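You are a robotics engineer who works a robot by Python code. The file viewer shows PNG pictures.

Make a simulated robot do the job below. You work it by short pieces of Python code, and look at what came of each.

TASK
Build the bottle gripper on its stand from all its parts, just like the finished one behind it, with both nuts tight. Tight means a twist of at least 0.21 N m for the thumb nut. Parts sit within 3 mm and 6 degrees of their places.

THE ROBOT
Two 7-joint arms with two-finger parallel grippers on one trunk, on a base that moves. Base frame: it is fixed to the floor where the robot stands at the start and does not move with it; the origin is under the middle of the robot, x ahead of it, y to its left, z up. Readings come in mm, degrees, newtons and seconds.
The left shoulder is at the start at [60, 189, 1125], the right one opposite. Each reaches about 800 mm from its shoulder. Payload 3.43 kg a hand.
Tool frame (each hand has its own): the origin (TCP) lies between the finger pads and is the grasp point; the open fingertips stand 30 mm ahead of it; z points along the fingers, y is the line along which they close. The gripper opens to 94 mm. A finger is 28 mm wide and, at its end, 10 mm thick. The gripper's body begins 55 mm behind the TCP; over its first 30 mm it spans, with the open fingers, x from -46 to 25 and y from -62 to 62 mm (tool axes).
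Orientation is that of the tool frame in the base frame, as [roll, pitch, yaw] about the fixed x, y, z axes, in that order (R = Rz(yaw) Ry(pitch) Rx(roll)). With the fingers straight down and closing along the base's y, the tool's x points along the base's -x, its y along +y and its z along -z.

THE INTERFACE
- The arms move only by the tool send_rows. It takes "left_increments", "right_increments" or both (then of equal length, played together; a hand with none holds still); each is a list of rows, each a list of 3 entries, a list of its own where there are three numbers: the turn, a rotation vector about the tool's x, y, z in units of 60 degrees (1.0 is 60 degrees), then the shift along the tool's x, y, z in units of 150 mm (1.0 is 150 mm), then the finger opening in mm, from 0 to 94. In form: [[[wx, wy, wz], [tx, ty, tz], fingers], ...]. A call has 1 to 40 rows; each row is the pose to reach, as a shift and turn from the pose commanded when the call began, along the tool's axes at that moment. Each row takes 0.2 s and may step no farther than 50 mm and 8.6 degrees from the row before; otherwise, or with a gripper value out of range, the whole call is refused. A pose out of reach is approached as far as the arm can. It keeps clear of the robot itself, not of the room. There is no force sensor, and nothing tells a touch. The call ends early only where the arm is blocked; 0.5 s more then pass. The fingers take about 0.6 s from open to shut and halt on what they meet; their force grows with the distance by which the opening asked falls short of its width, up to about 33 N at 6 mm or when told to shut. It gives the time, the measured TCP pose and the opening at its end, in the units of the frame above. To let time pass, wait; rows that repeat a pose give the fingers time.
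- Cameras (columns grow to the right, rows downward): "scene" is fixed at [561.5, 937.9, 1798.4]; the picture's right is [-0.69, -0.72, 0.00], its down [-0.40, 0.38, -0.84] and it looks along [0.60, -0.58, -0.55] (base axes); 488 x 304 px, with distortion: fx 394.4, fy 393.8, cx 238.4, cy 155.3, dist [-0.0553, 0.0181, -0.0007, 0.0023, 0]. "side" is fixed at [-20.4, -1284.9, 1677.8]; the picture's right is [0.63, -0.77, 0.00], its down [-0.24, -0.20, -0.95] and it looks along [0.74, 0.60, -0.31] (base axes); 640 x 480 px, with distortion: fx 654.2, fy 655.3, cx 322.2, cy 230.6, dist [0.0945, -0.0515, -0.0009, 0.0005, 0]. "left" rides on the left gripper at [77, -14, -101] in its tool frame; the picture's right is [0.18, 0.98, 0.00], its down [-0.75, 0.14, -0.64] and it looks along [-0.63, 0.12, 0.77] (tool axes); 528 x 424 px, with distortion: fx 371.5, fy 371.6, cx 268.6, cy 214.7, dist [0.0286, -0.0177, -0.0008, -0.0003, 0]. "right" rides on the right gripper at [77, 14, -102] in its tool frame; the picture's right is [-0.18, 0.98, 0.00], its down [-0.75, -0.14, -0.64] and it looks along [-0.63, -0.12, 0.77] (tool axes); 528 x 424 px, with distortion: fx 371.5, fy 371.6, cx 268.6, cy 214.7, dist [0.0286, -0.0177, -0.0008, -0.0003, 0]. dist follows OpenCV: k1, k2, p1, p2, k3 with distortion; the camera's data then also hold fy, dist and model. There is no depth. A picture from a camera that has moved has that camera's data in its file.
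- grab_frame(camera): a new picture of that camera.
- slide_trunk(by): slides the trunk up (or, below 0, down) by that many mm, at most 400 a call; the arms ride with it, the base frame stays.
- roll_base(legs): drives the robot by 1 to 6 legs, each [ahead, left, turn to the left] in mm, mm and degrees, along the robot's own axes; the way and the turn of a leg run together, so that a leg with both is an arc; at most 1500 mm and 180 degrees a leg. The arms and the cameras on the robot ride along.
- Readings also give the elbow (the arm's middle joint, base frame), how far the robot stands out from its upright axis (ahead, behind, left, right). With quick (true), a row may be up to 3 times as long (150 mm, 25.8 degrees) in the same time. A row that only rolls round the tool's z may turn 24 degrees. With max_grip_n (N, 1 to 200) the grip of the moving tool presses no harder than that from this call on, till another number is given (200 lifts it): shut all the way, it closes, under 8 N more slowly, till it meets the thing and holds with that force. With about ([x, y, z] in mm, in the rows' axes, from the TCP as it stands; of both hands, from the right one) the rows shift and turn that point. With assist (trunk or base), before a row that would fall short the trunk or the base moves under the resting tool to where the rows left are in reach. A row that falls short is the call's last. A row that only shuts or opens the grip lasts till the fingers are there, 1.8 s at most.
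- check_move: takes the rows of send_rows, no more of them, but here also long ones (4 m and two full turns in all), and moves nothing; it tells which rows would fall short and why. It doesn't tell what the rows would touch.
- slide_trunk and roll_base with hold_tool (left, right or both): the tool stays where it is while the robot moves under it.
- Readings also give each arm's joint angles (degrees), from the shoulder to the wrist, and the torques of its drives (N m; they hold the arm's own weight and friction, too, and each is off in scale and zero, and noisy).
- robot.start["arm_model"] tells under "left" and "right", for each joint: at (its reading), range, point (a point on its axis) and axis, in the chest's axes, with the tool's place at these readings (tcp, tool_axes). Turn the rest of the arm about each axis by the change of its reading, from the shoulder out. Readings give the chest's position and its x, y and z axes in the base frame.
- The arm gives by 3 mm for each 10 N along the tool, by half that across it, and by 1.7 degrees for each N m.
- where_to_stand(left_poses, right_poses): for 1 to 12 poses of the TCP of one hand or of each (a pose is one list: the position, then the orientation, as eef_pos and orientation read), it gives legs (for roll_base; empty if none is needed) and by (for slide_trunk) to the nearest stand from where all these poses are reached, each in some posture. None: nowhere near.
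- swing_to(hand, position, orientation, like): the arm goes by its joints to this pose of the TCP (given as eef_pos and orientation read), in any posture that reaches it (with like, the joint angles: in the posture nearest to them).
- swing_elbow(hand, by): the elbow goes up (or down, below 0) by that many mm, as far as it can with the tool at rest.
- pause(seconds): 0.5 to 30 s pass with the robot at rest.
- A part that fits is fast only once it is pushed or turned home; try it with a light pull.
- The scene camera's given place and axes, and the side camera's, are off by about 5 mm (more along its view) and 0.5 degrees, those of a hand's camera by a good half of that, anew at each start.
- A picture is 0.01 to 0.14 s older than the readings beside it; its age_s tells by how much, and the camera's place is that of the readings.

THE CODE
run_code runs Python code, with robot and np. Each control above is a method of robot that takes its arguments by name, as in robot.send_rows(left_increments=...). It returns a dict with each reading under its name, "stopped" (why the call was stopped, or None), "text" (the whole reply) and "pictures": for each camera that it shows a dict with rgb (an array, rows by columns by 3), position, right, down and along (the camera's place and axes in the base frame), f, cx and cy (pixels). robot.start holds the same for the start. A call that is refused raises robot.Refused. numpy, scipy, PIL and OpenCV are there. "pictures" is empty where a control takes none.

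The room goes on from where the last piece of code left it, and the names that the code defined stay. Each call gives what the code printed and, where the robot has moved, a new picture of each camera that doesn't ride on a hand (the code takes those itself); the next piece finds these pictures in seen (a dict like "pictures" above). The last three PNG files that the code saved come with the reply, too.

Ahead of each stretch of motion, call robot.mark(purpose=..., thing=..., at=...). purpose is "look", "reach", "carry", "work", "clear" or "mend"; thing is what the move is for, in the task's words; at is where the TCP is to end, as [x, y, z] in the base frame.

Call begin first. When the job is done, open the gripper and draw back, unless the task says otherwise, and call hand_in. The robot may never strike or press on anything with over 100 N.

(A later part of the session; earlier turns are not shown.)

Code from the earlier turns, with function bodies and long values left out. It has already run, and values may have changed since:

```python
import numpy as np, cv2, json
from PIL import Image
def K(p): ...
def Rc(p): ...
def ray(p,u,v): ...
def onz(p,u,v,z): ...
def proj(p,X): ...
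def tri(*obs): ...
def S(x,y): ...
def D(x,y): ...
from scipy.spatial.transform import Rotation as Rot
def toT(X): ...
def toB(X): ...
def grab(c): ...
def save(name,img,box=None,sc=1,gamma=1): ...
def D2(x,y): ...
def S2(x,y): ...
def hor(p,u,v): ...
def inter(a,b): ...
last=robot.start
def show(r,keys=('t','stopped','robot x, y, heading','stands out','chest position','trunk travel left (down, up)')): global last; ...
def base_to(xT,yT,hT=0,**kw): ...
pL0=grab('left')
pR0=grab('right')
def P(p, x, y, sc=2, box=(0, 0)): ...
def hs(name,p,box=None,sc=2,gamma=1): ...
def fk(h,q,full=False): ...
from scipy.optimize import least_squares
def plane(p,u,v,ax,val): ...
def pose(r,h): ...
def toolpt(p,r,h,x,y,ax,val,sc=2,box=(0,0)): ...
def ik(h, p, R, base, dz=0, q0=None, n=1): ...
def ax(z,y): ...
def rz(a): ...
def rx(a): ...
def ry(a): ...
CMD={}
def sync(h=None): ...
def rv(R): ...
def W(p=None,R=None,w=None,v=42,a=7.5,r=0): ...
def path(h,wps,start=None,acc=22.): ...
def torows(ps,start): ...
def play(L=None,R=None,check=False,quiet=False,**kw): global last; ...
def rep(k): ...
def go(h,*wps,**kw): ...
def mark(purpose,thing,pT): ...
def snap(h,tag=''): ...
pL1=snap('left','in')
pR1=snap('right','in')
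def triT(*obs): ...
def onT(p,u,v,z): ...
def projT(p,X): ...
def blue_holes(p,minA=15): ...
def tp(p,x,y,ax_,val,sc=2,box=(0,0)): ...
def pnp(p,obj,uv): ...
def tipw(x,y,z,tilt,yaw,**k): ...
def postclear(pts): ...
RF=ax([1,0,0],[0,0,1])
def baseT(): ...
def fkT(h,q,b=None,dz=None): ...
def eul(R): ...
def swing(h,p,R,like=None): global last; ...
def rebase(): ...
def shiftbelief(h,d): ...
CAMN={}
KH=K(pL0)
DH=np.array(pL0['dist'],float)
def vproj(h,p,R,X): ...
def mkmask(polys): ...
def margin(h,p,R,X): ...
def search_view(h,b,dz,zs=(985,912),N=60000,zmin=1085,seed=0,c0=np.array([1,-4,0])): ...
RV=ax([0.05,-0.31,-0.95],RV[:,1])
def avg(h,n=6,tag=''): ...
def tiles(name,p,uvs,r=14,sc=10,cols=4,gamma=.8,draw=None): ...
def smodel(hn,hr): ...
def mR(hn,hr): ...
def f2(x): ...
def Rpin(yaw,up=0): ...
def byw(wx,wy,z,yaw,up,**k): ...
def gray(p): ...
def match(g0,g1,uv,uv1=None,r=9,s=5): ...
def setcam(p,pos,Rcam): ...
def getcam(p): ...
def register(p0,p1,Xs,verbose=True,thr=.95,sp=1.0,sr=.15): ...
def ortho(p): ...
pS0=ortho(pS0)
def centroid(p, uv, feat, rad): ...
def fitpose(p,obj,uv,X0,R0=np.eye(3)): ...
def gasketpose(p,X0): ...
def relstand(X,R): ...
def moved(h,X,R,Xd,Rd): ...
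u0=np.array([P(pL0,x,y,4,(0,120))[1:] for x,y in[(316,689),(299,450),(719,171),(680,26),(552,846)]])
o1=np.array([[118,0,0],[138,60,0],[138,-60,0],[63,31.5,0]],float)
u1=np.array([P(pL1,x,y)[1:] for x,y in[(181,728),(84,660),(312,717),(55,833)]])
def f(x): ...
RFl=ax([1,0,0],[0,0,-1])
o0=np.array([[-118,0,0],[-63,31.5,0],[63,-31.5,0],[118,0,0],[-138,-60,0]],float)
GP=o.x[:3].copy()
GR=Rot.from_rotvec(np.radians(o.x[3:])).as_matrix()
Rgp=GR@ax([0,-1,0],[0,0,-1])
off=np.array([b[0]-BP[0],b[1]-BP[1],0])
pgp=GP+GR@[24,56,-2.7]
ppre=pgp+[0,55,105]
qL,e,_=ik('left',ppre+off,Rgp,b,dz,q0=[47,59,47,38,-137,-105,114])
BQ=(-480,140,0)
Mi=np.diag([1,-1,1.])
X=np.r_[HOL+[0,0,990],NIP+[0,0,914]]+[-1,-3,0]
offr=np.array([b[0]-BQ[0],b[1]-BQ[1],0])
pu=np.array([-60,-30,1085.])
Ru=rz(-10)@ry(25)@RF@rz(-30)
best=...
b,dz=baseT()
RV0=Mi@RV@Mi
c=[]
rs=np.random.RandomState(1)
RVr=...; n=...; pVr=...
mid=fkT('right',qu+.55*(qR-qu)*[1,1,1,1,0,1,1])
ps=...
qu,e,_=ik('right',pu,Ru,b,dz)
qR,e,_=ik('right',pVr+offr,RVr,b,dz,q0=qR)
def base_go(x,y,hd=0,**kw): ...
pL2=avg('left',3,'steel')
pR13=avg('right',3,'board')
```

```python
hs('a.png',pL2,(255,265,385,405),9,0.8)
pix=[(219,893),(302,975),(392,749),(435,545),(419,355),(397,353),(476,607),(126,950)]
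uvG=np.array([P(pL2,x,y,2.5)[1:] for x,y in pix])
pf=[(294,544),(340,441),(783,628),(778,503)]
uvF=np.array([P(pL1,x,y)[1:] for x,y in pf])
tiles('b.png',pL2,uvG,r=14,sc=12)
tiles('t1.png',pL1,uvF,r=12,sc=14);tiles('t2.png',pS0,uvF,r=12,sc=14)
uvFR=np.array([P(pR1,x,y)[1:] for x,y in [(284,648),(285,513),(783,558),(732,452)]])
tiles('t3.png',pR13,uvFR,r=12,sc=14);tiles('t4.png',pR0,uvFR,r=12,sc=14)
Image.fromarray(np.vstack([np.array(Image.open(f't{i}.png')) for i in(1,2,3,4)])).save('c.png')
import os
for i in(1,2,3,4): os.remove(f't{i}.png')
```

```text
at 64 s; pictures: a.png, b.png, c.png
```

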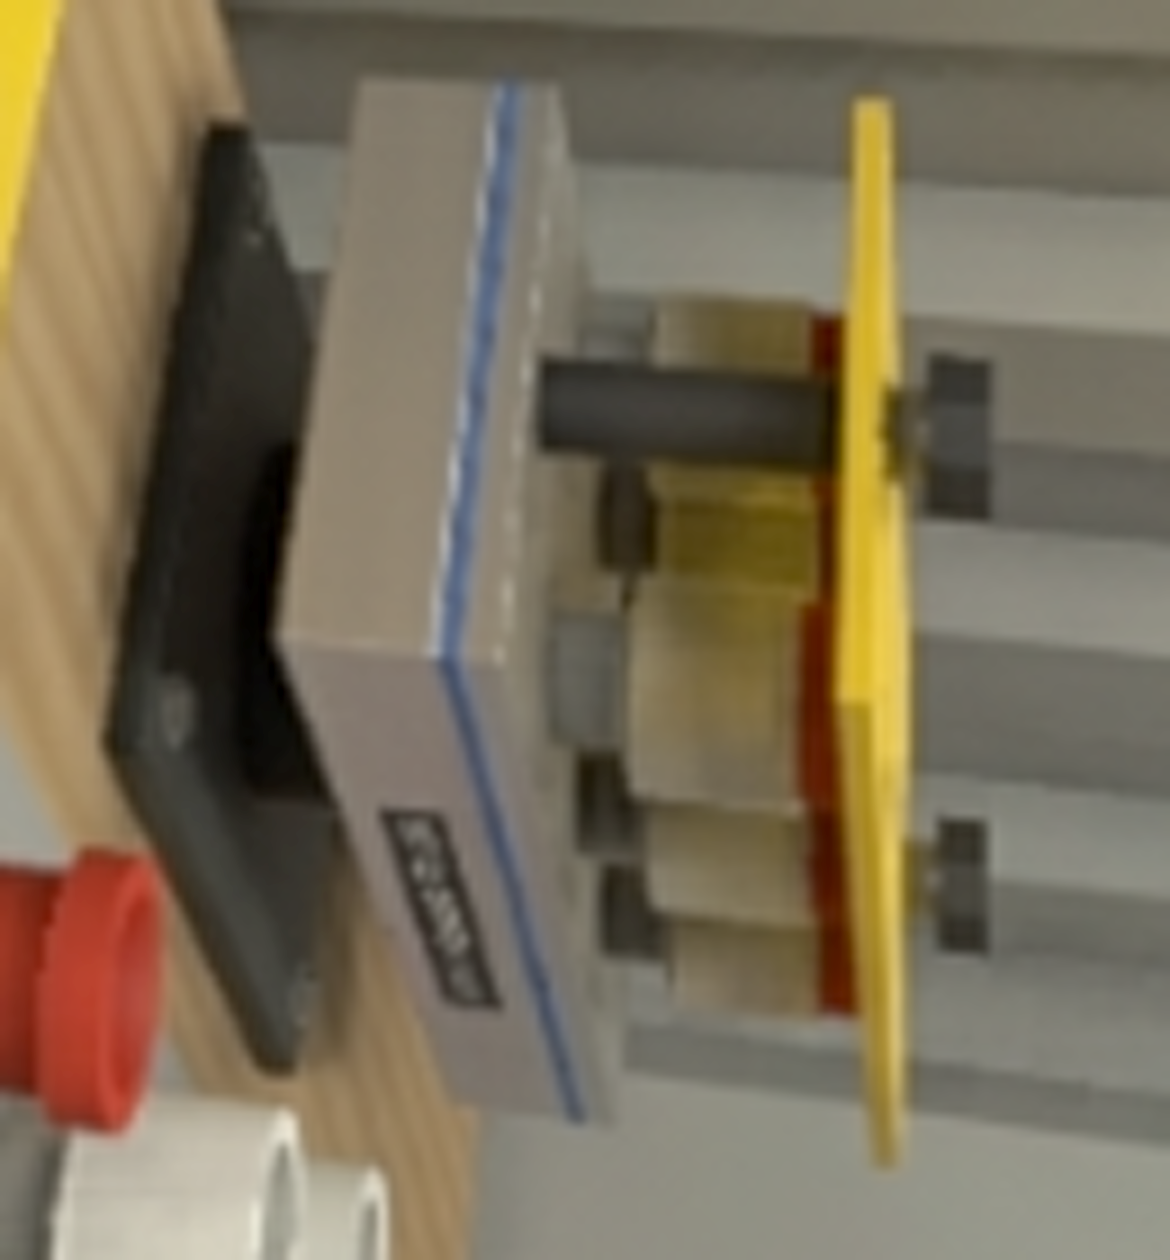

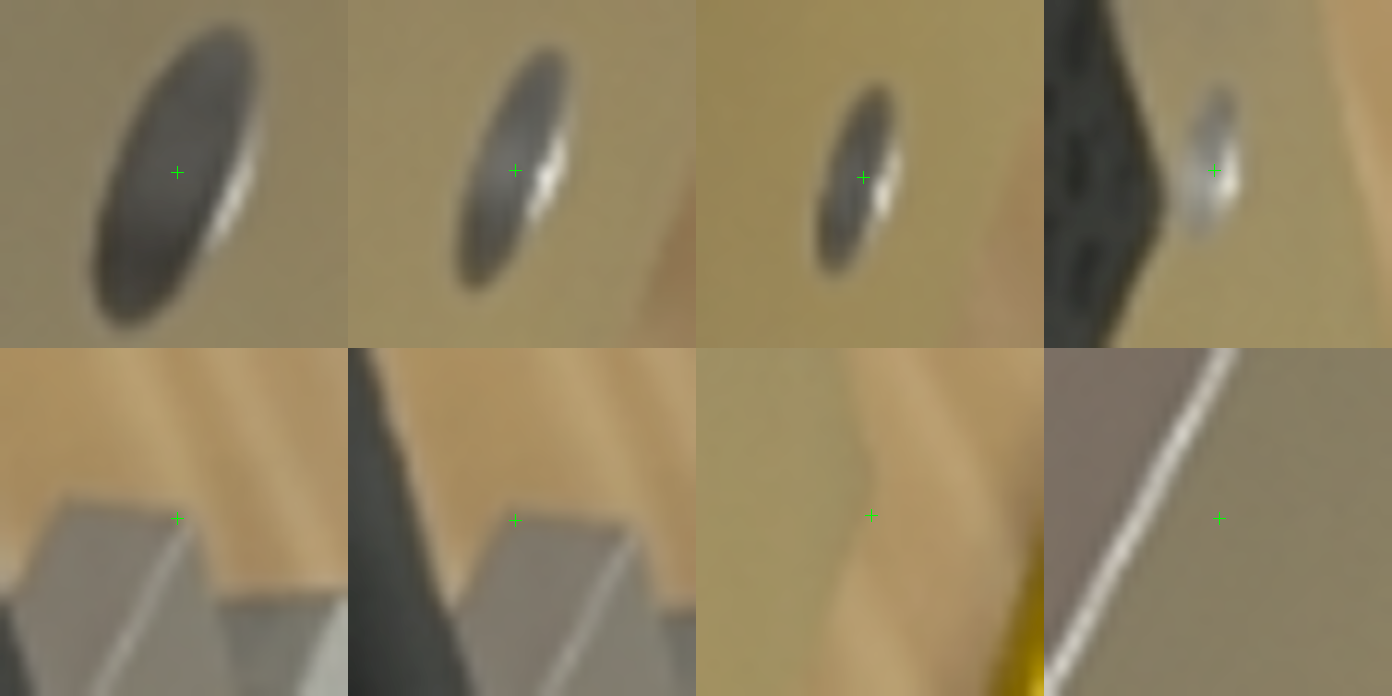

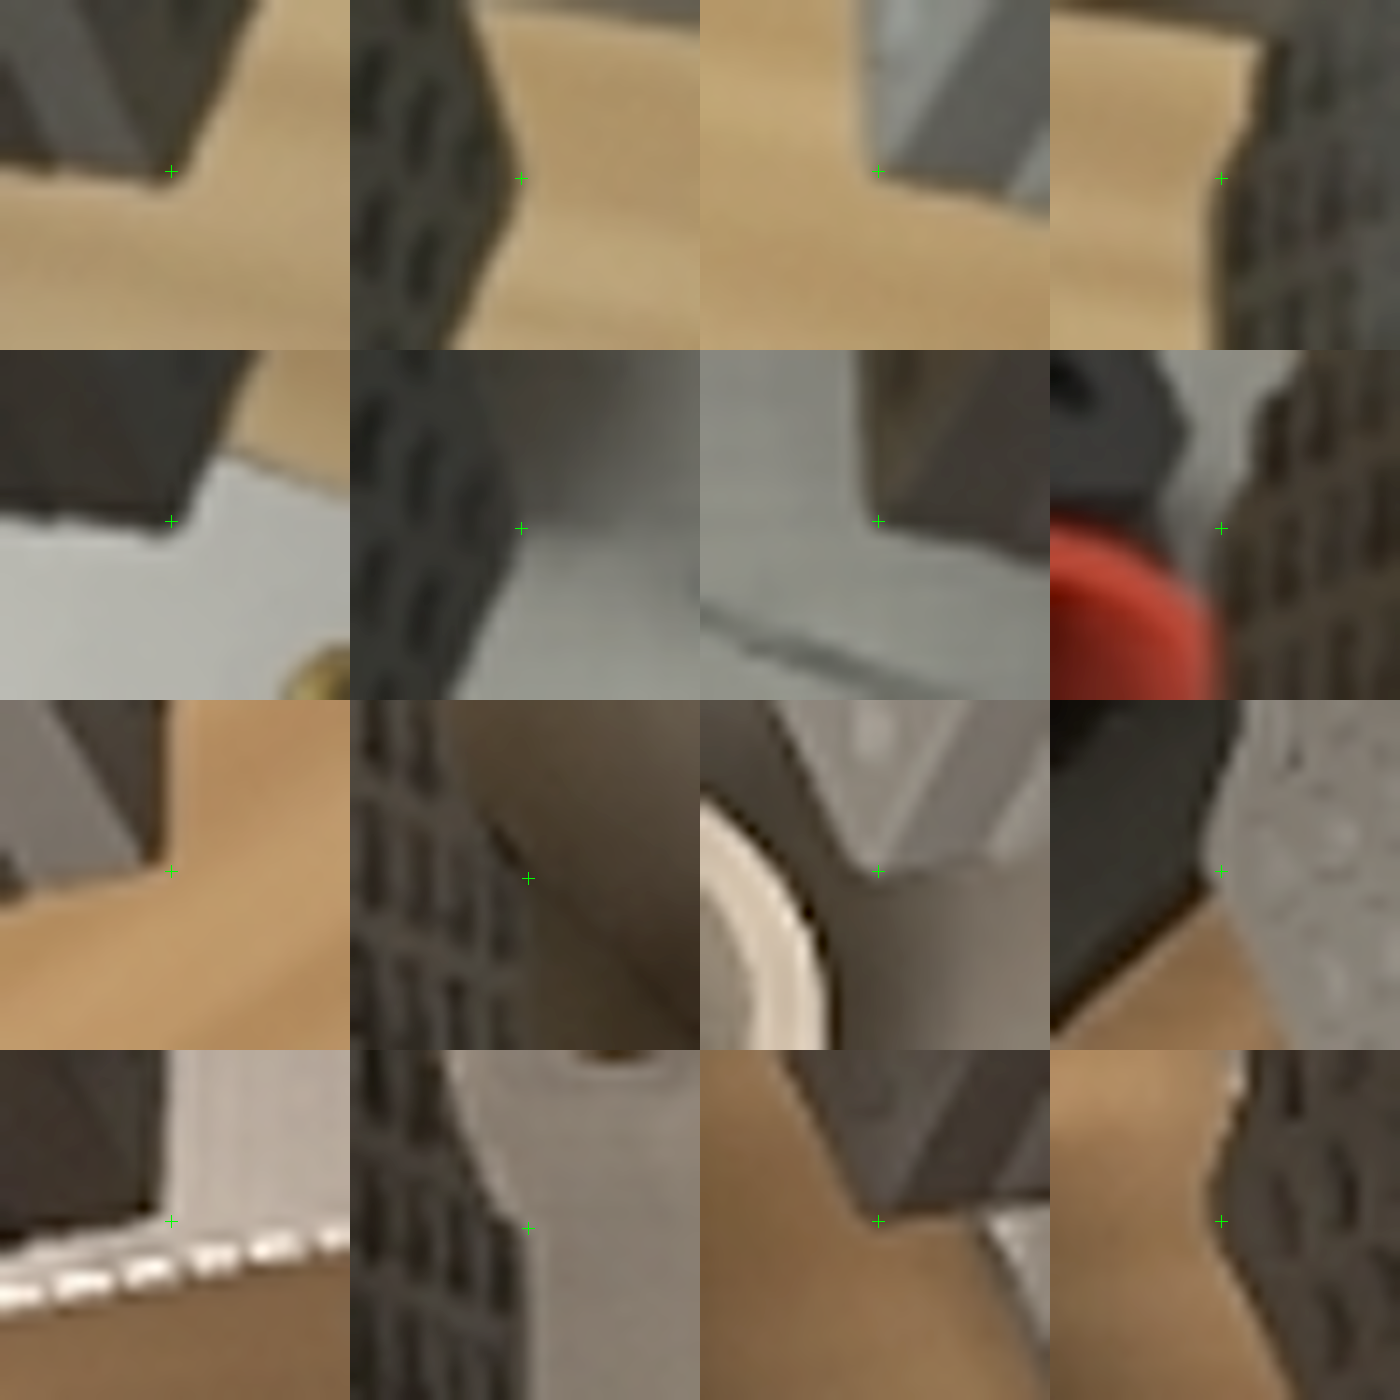

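```python
FO=[]
for (u,v),d,s_ in zip(uvF,[(5,17),(2,12),(-10,4),(-8,7)],[(1,1),(-1,1),(1,-1),(-1,-1)]): FO.append(('left',94.3,s_,np.array([u,v])-np.array(d)/14,.4))
for (u,v),d,s_ in zip(uvFR,[(-8,-8),(-4,4),(-12,6),(-17,-21)],[(1,1),(-1,1),(1,-1),(-1,-1)]): FO.append(('right',94.1,s_,np.array([u,v])-np.array(d)/14,.4))
for w,x,y,sc_,s_ in[(50.1,505,781,2.5,(1,1)),(50.1,843,721,2.5,(1,-1)),(36.6,442,619,2,(1,1)),(36.6,639,584,2,(1,-1)),(13,503,609,2,(1,1)),(79.6,404,800,2.5,(1,1)),(79.6,935,704,2.5,(1,-1))]: FO.append(('right',w,s_,np.array(P(pR0,x,y,sc_)[1:]),.6))
def camx(h,x):
    t,Rn=CAMN[h];return t+x[:3],Rot.from_rotvec(np.radians(x[3:6])).as_matrix()@Rn
def cproj(t,R,X): return cv2.projectPoints((np.atleast_2d(X)-t)@R,np.zeros(3),np.zeros(3),KH,DH)[0][:,0]
def ff(x):
    r=[]
    for h,w,s_,uv,sg in FO:
        t,R=camx(h,x[:6] if h=='left' else x[6:12]);r+=list((cproj(t,R,[s_[0]*x[12],s_[1]*(w/2+x[13]),30.])[0]-uv)/sg)
    return np.r_[r,x[:3]/3,x[3:6]/.3,x[6:9]/3,x[9:12]/.3,(x[12]-14)/1,x[13]/1]
o=least_squares(ff,np.r_[np.zeros(12),14,0]);print(np.round(o.x,2).tolist());print(np.round(o.fun,1).tolist());print(np.round(np.sqrt(np.diag(np.linalg.inv(o.jac.T@o.jac))),2).tolist())
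CAL={'left':camx('left',o.x[:6]),'right':camx('right',o.x[6:12])}
def toolpose(p):
    # tool pose from the two readings (TCP and camera), averaged
    t,Rn=CAMN[p['h']];c,Rcam=getcam(p);R2=Rcam@Rn.T;p2=c-R2@t;p1,R1=p['tcp']
    return (p1+p2)/2,Rot.from_matrix([R1,R2]).mean().as_matrix()
def cal(p,tool=None):
    pt,Rt=tool or toolpose(p);t,Rn=CAL[p['h']];q=setcam(p,pt+Rt@t,Rt@Rn);q['tool']=(pt,Rt);return q
dG=np.array([(0,4),(1,0),(-4,3),(-4,-7),(14,-8),(-8,-14),(8,-30),(-72,0)])/12.
uG=uvG-dG
oG=np.array([[0,31.5,0],[0,-31.5,0],[63,-31.5,0],[118,0,0],[138,60,0],[138,60,-6],[138,-60,0]],float)
c0,c1,c2=cal(pL0),cal(pL1),cal(pL2)
X,R,e=fitpose(c2,oG,uG[:7],GP,GR);print(X,np.degrees(rv(R)),np.round(e,2).tolist())
def f(x):
    R=Rot.from_rotvec(np.radians(x[3:])).as_matrix();return np.r_[(projT(c0,o0@R.T+x[:3])-u0).ravel(),(projT(c1,o1@R.T+x[:3])-u1).ravel(),(projT(c2,oG@R.T+x[:3])-uG[:7]).ravel()]
o=least_squares(f,[142,428,840,11,0,0]);print(o.x,o.fun)
print(c2['tool'][0],pL2['tcp'][0])
```

```text
[4.02, 2.72, -0.68, -0.44, -0.07, 0.12, -2.06, 2.63, 1.5, 0.14, 0.19, 0.02, 13.97, 0.9]
[0.1, -1.5, -0.6, 2.2, -0.6, -0.0, 1.1, -0.5, 0.7, 1.0, -0.1, -2.9, -0.6, -0.6, 0.2, 1.5, -0.5, 0.2, 0.2, -0.8, 0.8, 0.8, -1.1, 0.5, -0.5, 1.6, -0.1, 0.9, 1.0, -1.8, 1.3, 0.9, -0.2, -1.5, -0.2, 0.4, -0.7, 0.9, 0.5, 0.5, 0.6, 0.1, -0.0, 0.9]
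[0.7, 0.78, 0.65, 0.23, 0.27, 0.15, 0.67, 0.63, 0.65, 0.21, 0.26, 0.12, 0.08, 0.17]
[144.  429.6 841.8] [12.5  0.  -0.1] [0.22, -0.07, -0.39, 0.11, 0.09, -0.09, 0.43, 0.02, 0.97, 0.15, -1.33, -0.05, 0.01, -0.08]
[144.1 429.3 841.6  12.5   0.   -0. ] [-0.4  0.  -0.3 -0.3 -0.   0.   0.6 -0.4  0.5  0.1  0.   0.1 -0.3  0.7 -0.1 -0.4  0.4 -0.9  0.1  0.1 -0.5  0.3  0.   0.   0.4  0.1  1.   0.1 -1.3
 -0.1 -0.   0. ]
[178.3 533.4 953.9] [177.9 532.9 954.2]
at 64 s; pictures: none, as the robot has not moved
```

```python
GP=o.x[:3].copy();GR=Rot.from_rotvec(np.radians(o.x[3:])).as_matrix()
Rgp=GR@ax([0,-1,0],[0,0,-1]);pgp=GP+GR@[24,53,-2.5]
CMD['left']=(*c2['tool'],94.)
wps=[W(pgp+GR@[0,52,35],Rgp,24,r=15),W(pgp+GR@[0,45,0],w=19,v=15)]
print(play(L=path('left',wps),check=True))
go('left',*wps)
pL3=avg('left',3,'steel');c3=cal(pL3);print(c3['tool'][0]-CMD['left'][0])
def overlay(name,p,segs,box=None,sc=3,gamma=.8,pts=None):
    im=cv2.resize(p['rgb'],None,fx=sc,fy=sc,interpolation=cv2.INTER_CUBIC);im=np.ascontiguousarray((255*(im/255.)**gamma).astype(np.uint8))
    c,Rcam=getcam(p)
    for S_ in segs:
        S_=np.array(S_,float);Y=(S_-c)@Rcam;S_=S_[(Y[:,2]>10)&(abs(Y[:,0])<.85*Y[:,2])&(abs(Y[:,1])<.75*Y[:,2])]
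        if len(S_):
            for u,v in projT(p,S_): cv2.circle(im,(int(round((u+.5)*sc-.5)),int(round((v+.5)*sc-.5))),1,(0,255,0),-1)
    im=im[::-1,::-1]
    if box: im=im[box[1]*sc:box[3]*sc,box[0]*sc:box[2]*sc]
    Image.fromarray(im).save(name)
def line(a,b,n=60): return np.linspace(a,b,n)
def circ(c,r,n=24,R=np.eye(3)):
    t=np.linspace(0,2*np.pi,n,endpoint=False);return np.c_[r*np.cos(t),r*np.sin(t),0*t]@R.T+c
overlay('a.png',c3,[line([-138,60,0],[138,60,0])@GR.T+GP,line([-138,60,-5],[138,60,-5])@GR.T+GP,line([138,-60,0],[138,60,0])@GR.T+GP])
```

```text
every row is in reach
left t 65.2 at [168.5 524.4 859.4] err [ 0.3 -1.1 -1. ] rot err [-0.03, 0.27, -0.18] w 18.4 q [47.2, 90.9, 12.2, 50.6, -138.2, -97.0, 107.7] tq [-0.15, -14.52, -7.22, -0.41, 0.34, -1.67, 0.01] chest z 1204.7
[ 0.5 -0.7 -0.2]
at 65 s; pictures: scene, side, a.png
```

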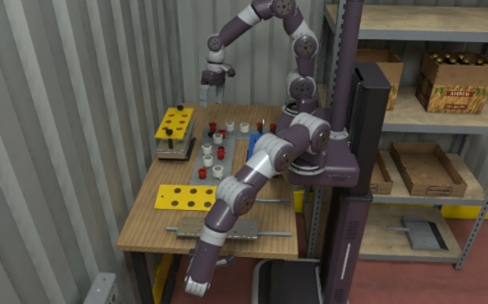

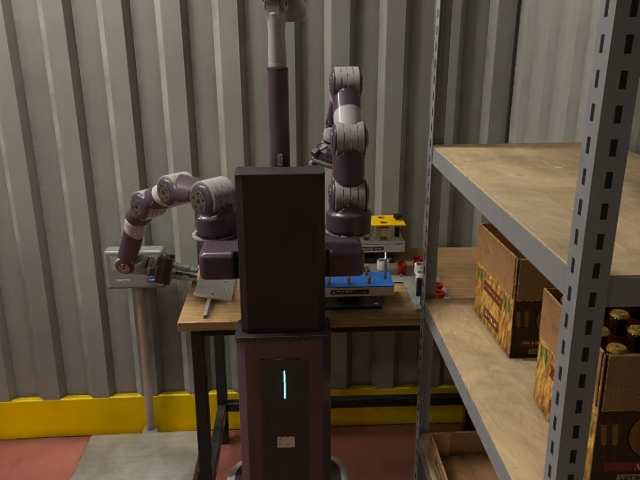

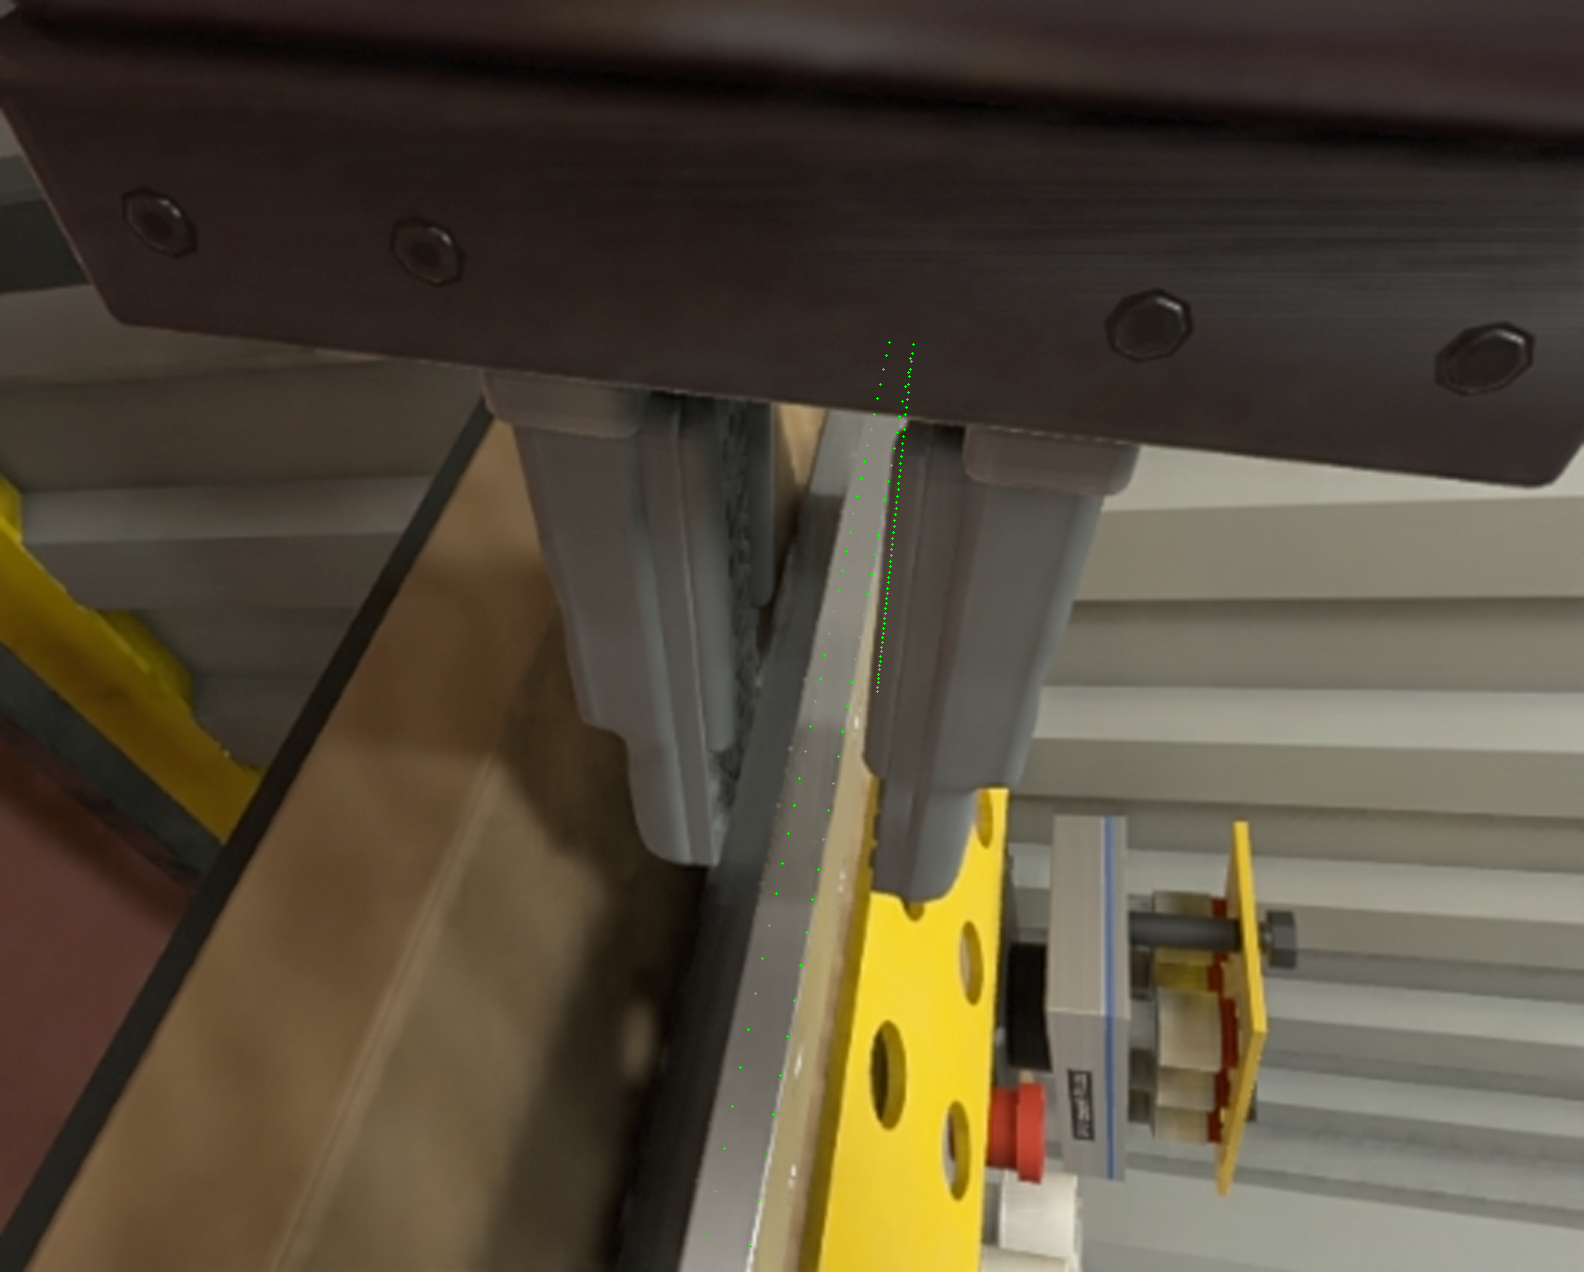

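```python
ps=path('left',[W(pgp+GR@[0,0,-.4],v=14)]);p,R,_=ps[-1];ps+=[(p,R,0.)]
play(L=ps)
pL4=avg('left',2,'steel');hs('a.png',pL4,None,2,0.7)
```

```text
left t 66.9 at [167.2 481.3 849.4] err [-0.9 -0.4 -0.9] rot err [-0.03, 0.17, -0.18] w 12.3 q [43.3, 87.5, 16.9, 56.6, -134.9, -90.8, 103.7] tq [-0.86, -13.28, -6.95, -0.19, 0.28, -1.65, 0.17] chest z 1204.6
at 67 s; pictures: scene, side, a.png
```

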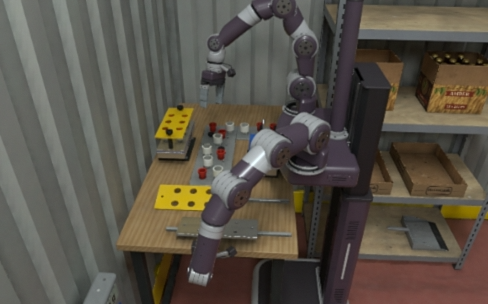

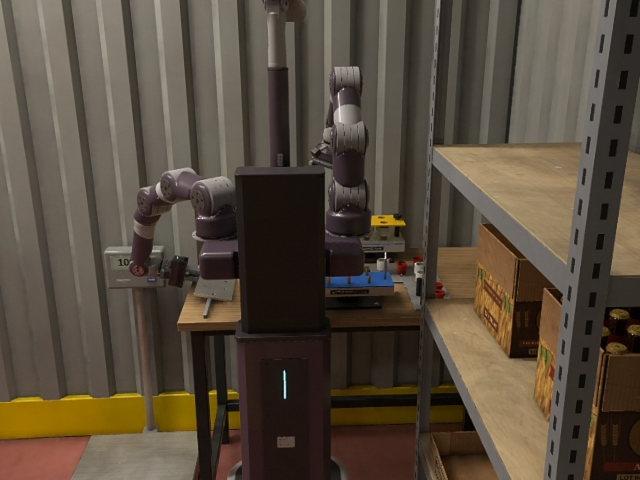

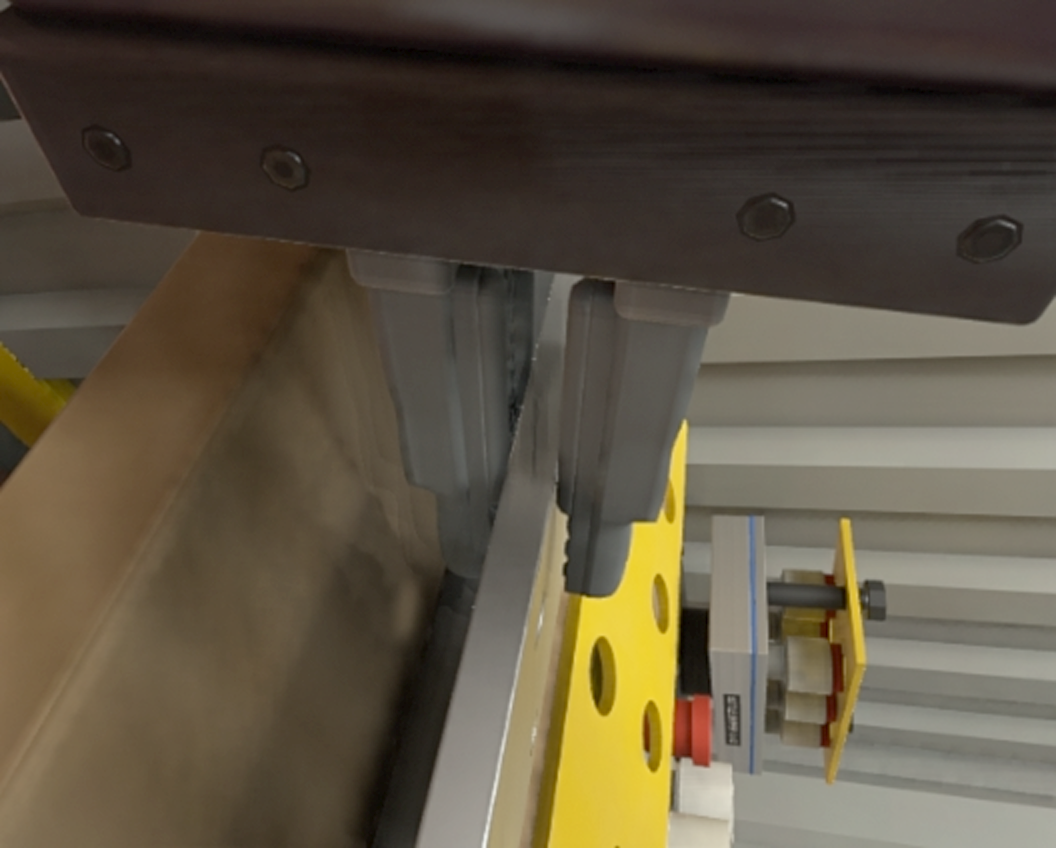

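```python
mark('carry','steel plate',[-54,20,912])
RLh=ax([0,-1,0],[0,0,-1])
wps=[W(pgp+[0,0,35],rx(-4)@Rgp,v=14,r=15),W([150,470,1010],RLh,v=35)]
print(play(L=path('left',wps),check=True))
go('left',*wps)
pL5=avg('left',2,'steel');hs('a.png',pL5,None,2,0.7)
```

```text
every row is in reach
left t 69.0 at [ 149.9  469.2 1008.6] err [-0.1 -0.8 -1.4] rot err [0.6, -0.4, 0.2] w 12.9 q [44.3, 61.3, 22.7, 80.5, -133.3, -100.1, 100.8] tq [-0.22, -14.43, -8.01, -0.02, 0.59, -4.54, 0.2] chest z 1204.6
at 69 s; pictures: scene, side, a.png
```

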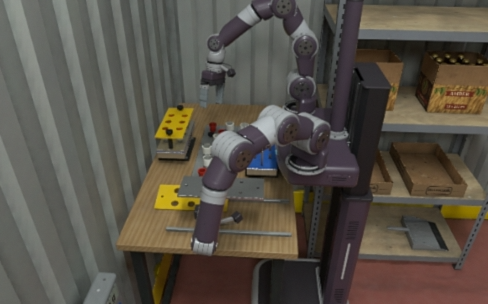

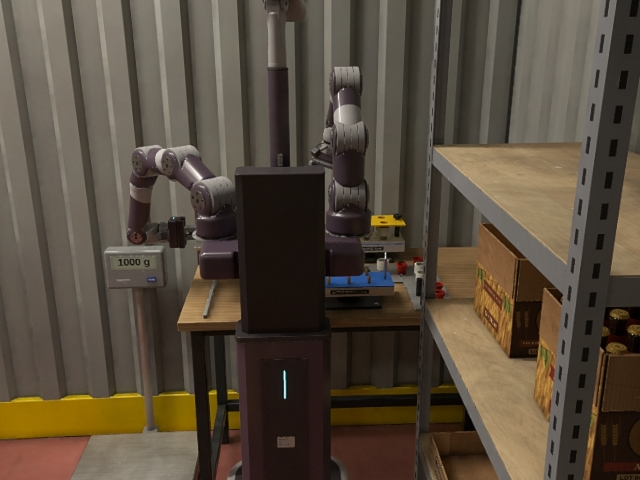

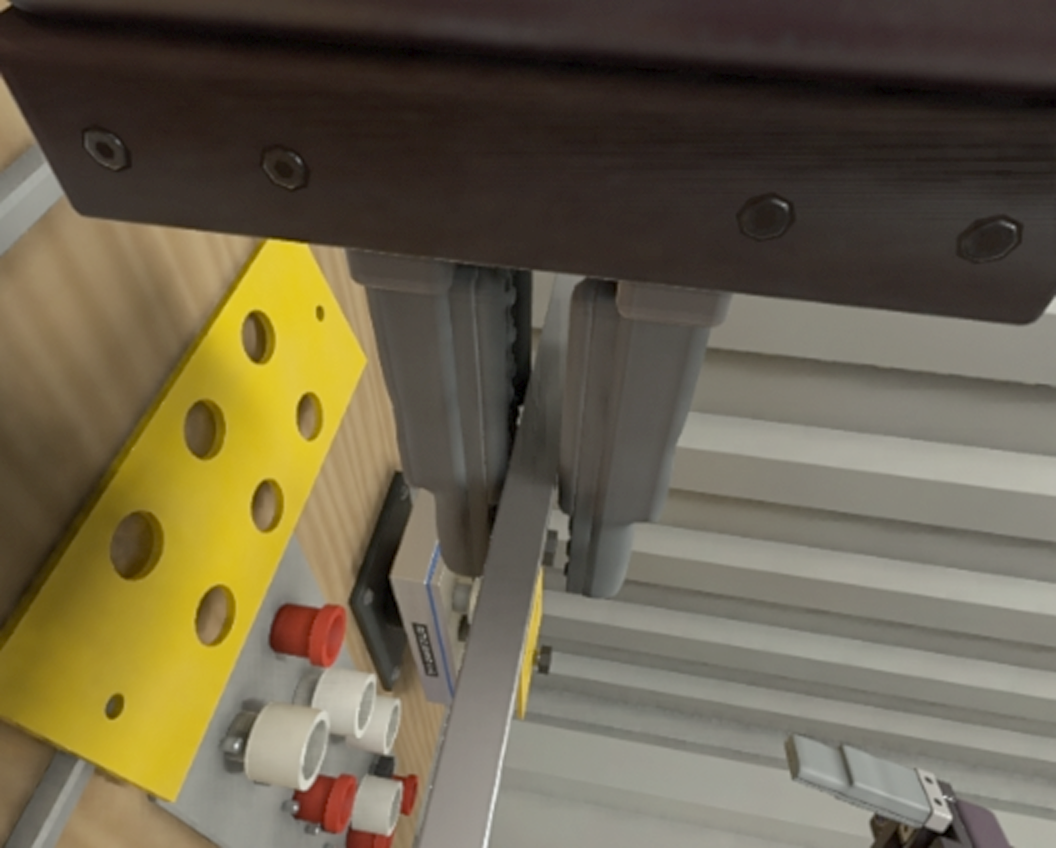

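```python
r=base_go(-478,142)
pS1=avg('right',6,'stand');hs('a.png',pS1,None,2.5,0.8)
pL6=avg('left',2,'steel');hs('b.png',pL6,None,2,0.7)
```

```text
t 71.3; stopped None; robot x, y, heading [1080.4, -337.2, 41.9]; stands out [441.0, 261.0, 513.0, 264.0]; chest position [1080.1, -332.3, 1204.7]; trunk travel left (down, up) [-777.0, 213.0]; 
left T [-121.3  413.5 1009.1] [-90.0, 0.0, -137.8] w 12.9 q [44.4, 61.5, 22.7, 80.4, -133.3, -100.5, 100.9]
right T [ -73.6    5.3 1164.2] [167.6, 0.0, -165.9] w 94.0 q [-1.7, -0.1, 18.5, 109.6, 14.9, 46.7, 20.1]
base T [-473.6  142.7    0. ]
at 71 s; pictures: scene, side, a.png, b.png
```

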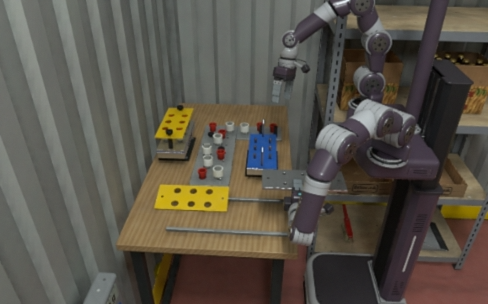

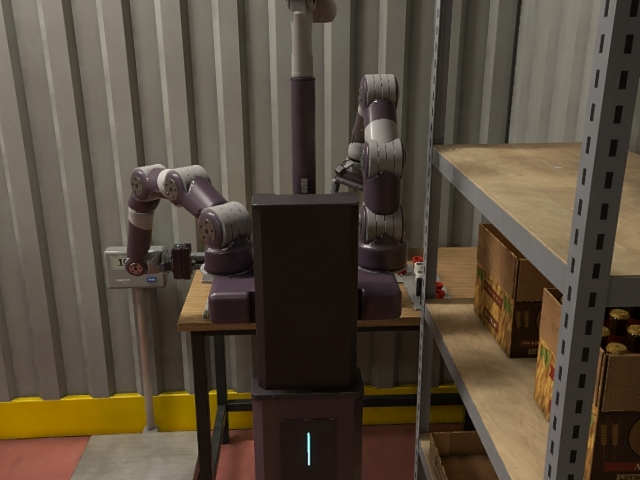

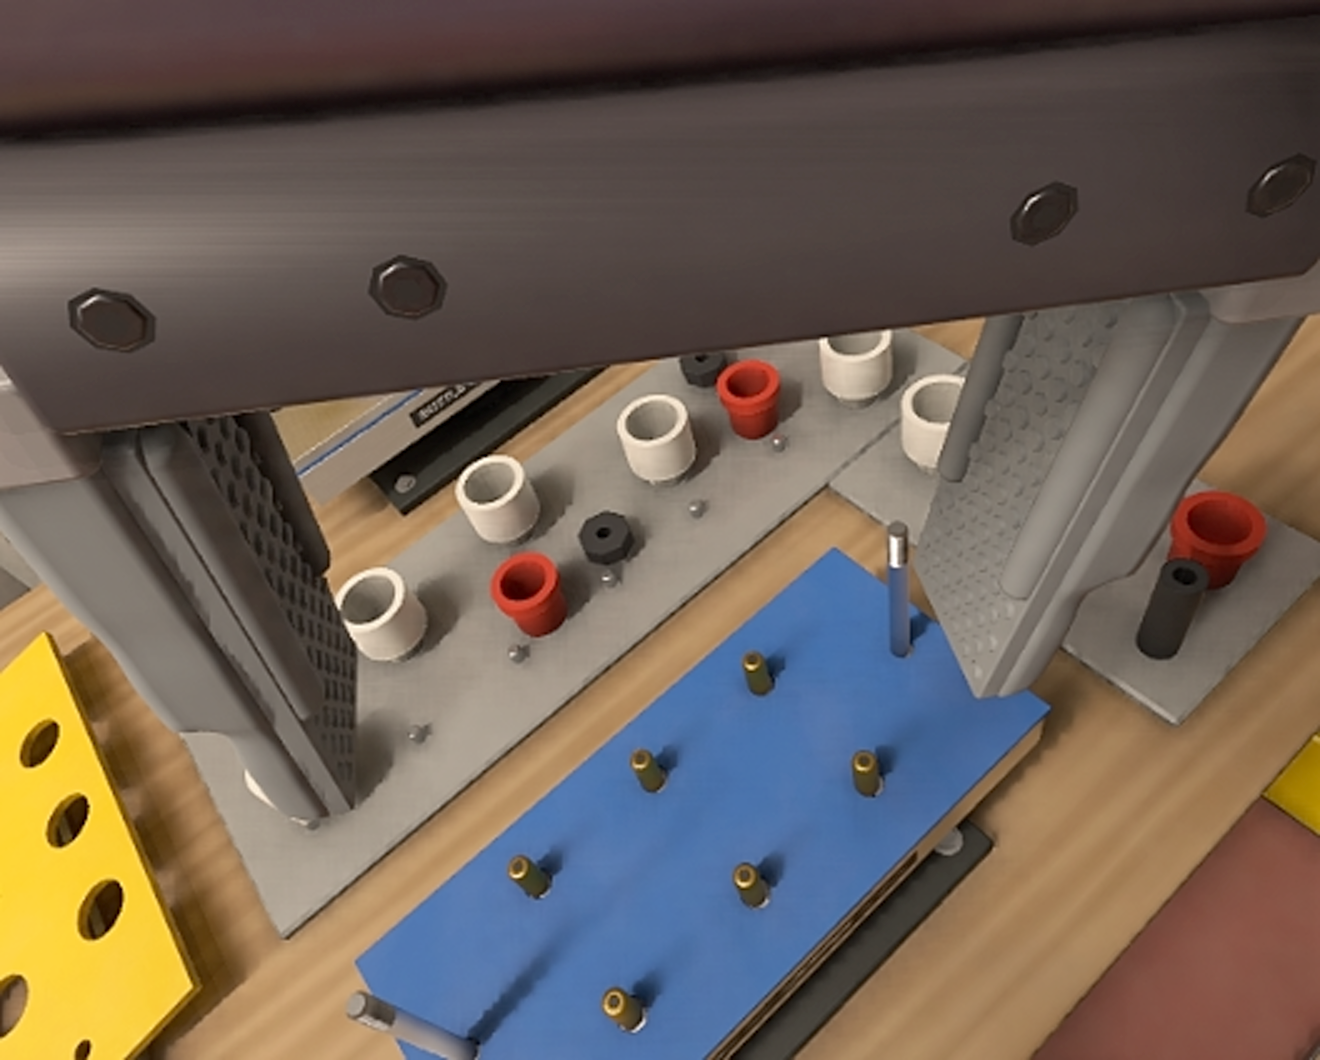

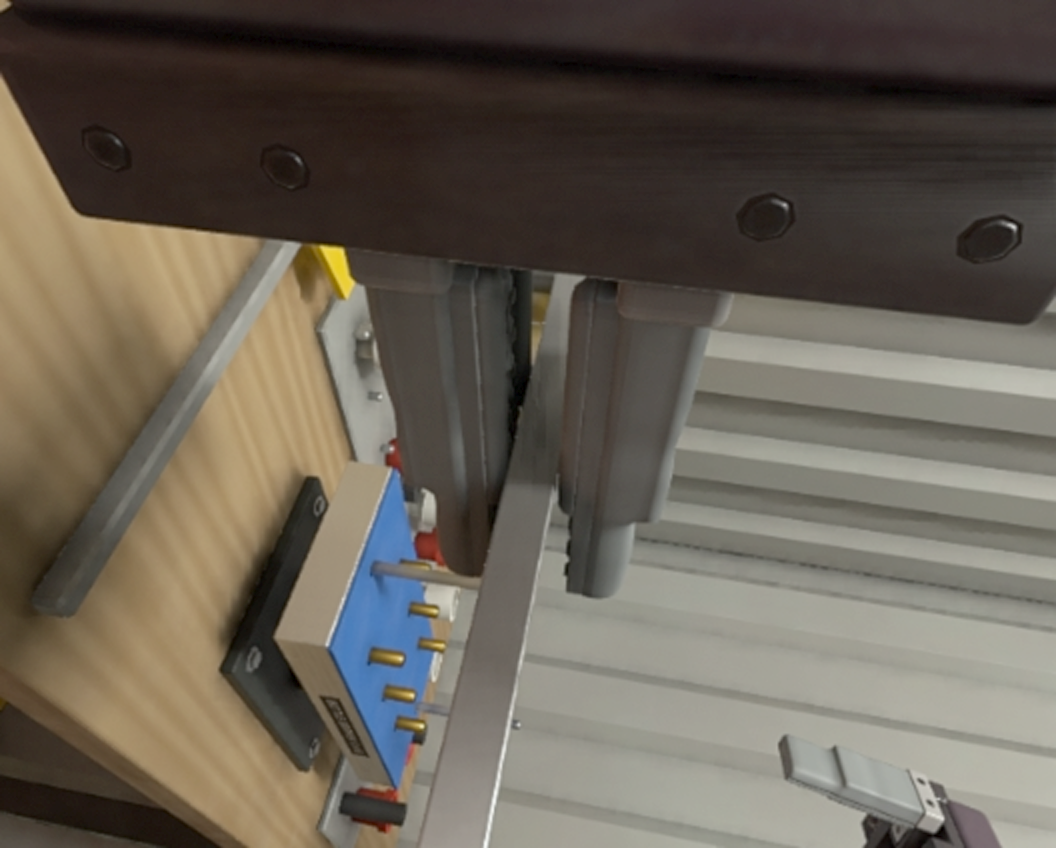

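```python
pix=[(863,761),(743,875),(616,1001),(753,660),(641,758),(518,866),(897,528),(356,1004)]
uv1=np.array([P(pS1,x,y,2.5)[1:] for x,y in pix]);cS1=cal(pS1)
X,R,e=fitpose(cS1,smodel(26,93)[:8],uv1,[0,0,888]);print(X,np.degrees(rv(R)),np.round(e,2).tolist())
tiles('a.png',pS1,uv1,r=12,sc=14)
```

```text
[ -4.8  -1.4 887.1] [-0.5  0.5  0. ] [-0.35, 0.14, -0.69, 0.07, 0.83, 0.05, 0.19, 0.15, 0.21, -0.12, -0.17, -0.07, 0.14, -0.2, -0.15, -0.01]
at 71 s; pictures: a.png
```

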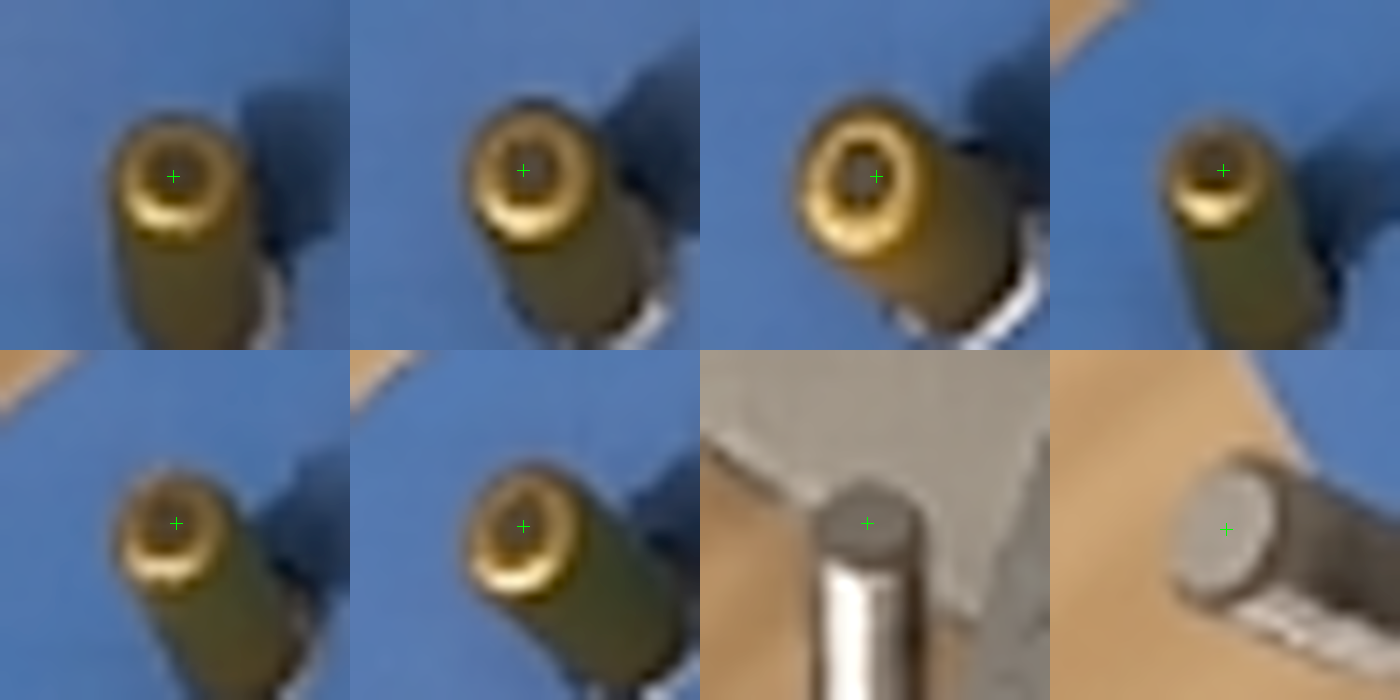

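```python
uv1c=uv1-np.array([(2,-5),(6,-2),(-14,-2),(-4,-4),(-7,-2),(-1,0),(1,-3),(-2,-1)])/14
SC,SR,e=fitpose(cS1,smodel(26,93)[:8],uv1c,[0,0,888]);print(SC,np.round(np.degrees(rv(SR)),2).tolist(),np.round(e,2).tolist())
def RpinL(yaw,up=0): return rz(yaw)@ry(-up)@RFl
def bywL(wx,wy,z,yaw,up,**k):
    R=RpinL(yaw,up);return W(np.array([wx,wy,0])+R[:,2]*205*[1,1,0]+[0,0,z],R,**k)
wps=[bywL(-95,430,1018,-62,4,r=80,v=38),bywL(-130,200,1018,-30,6,r=80,v=38),bywL(-259.5,22,1008,0,6.5,v=34)]
ps=path('left',wps,acc=14);print(len(ps),play(L=ps,check=True))
b,dz=baseT();q=last['left_joint angles']
for p,R,w in ps[::3]:
    q,e,pts=ik('left',p,R,b,dz,q0=q);print(p,q,e)
play(L=ps)
pG=avg('right',4,tag='steel over');hs('a.png',pG,None,2.5,0.8)
```

```text
[ -4.8  -1.2 887.8] [-0.31, 0.41, 0.06] [-0.12, -0.03, -0.16, 0.09, 0.03, -0.03, 0.08, 0.08, -0.07, -0.06, 0.1, 0.07, 0.1, -0.12, 0.03, 0.0]
17 every row is in reach
[-117.6  408.5 1009.4] [  43.9   61.4   23.1   81.  -132.1 -100.   100.8] 0.0
[ -66.3  339.7 1013.1] [  34.4   57.5   27.2   88.2 -111.4  -94.4   96.4] 0.0
[  -7.  250. 1017.] [ 17.3  54.4  31.4  95.1 -78.6 -94.   88.9] 0.0
[  29.1  151.  1017.9] [  -9.8   53.5   34.2   99.1  -31.6 -101.    86.3] 0.0
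[   9.7   73.  1014.5] [ -40.    54.8   34.2   96.2   20.7 -100.9   91.8] 0.0
[ -50.8   25.7 1008.5] [-62.6  59.1  30.1  88.2  61.1 -95.2  87.8] 0.0
left t 75.2 at [ -53.2   19.7 1007.3] err [ 2.6 -2.3 -0.7] rot err [-0.2, 0.6, -0.3] w 12.9 q [-63.8, 59.2, 29.8, 87.6, 63.5, -94.4, 87.0] tq [-0.68, -15.81, -10.34, -1.2, -0.09, -4.33, 0.22] chest z 1204.7
at 75 s; pictures: scene, side, a.png
```

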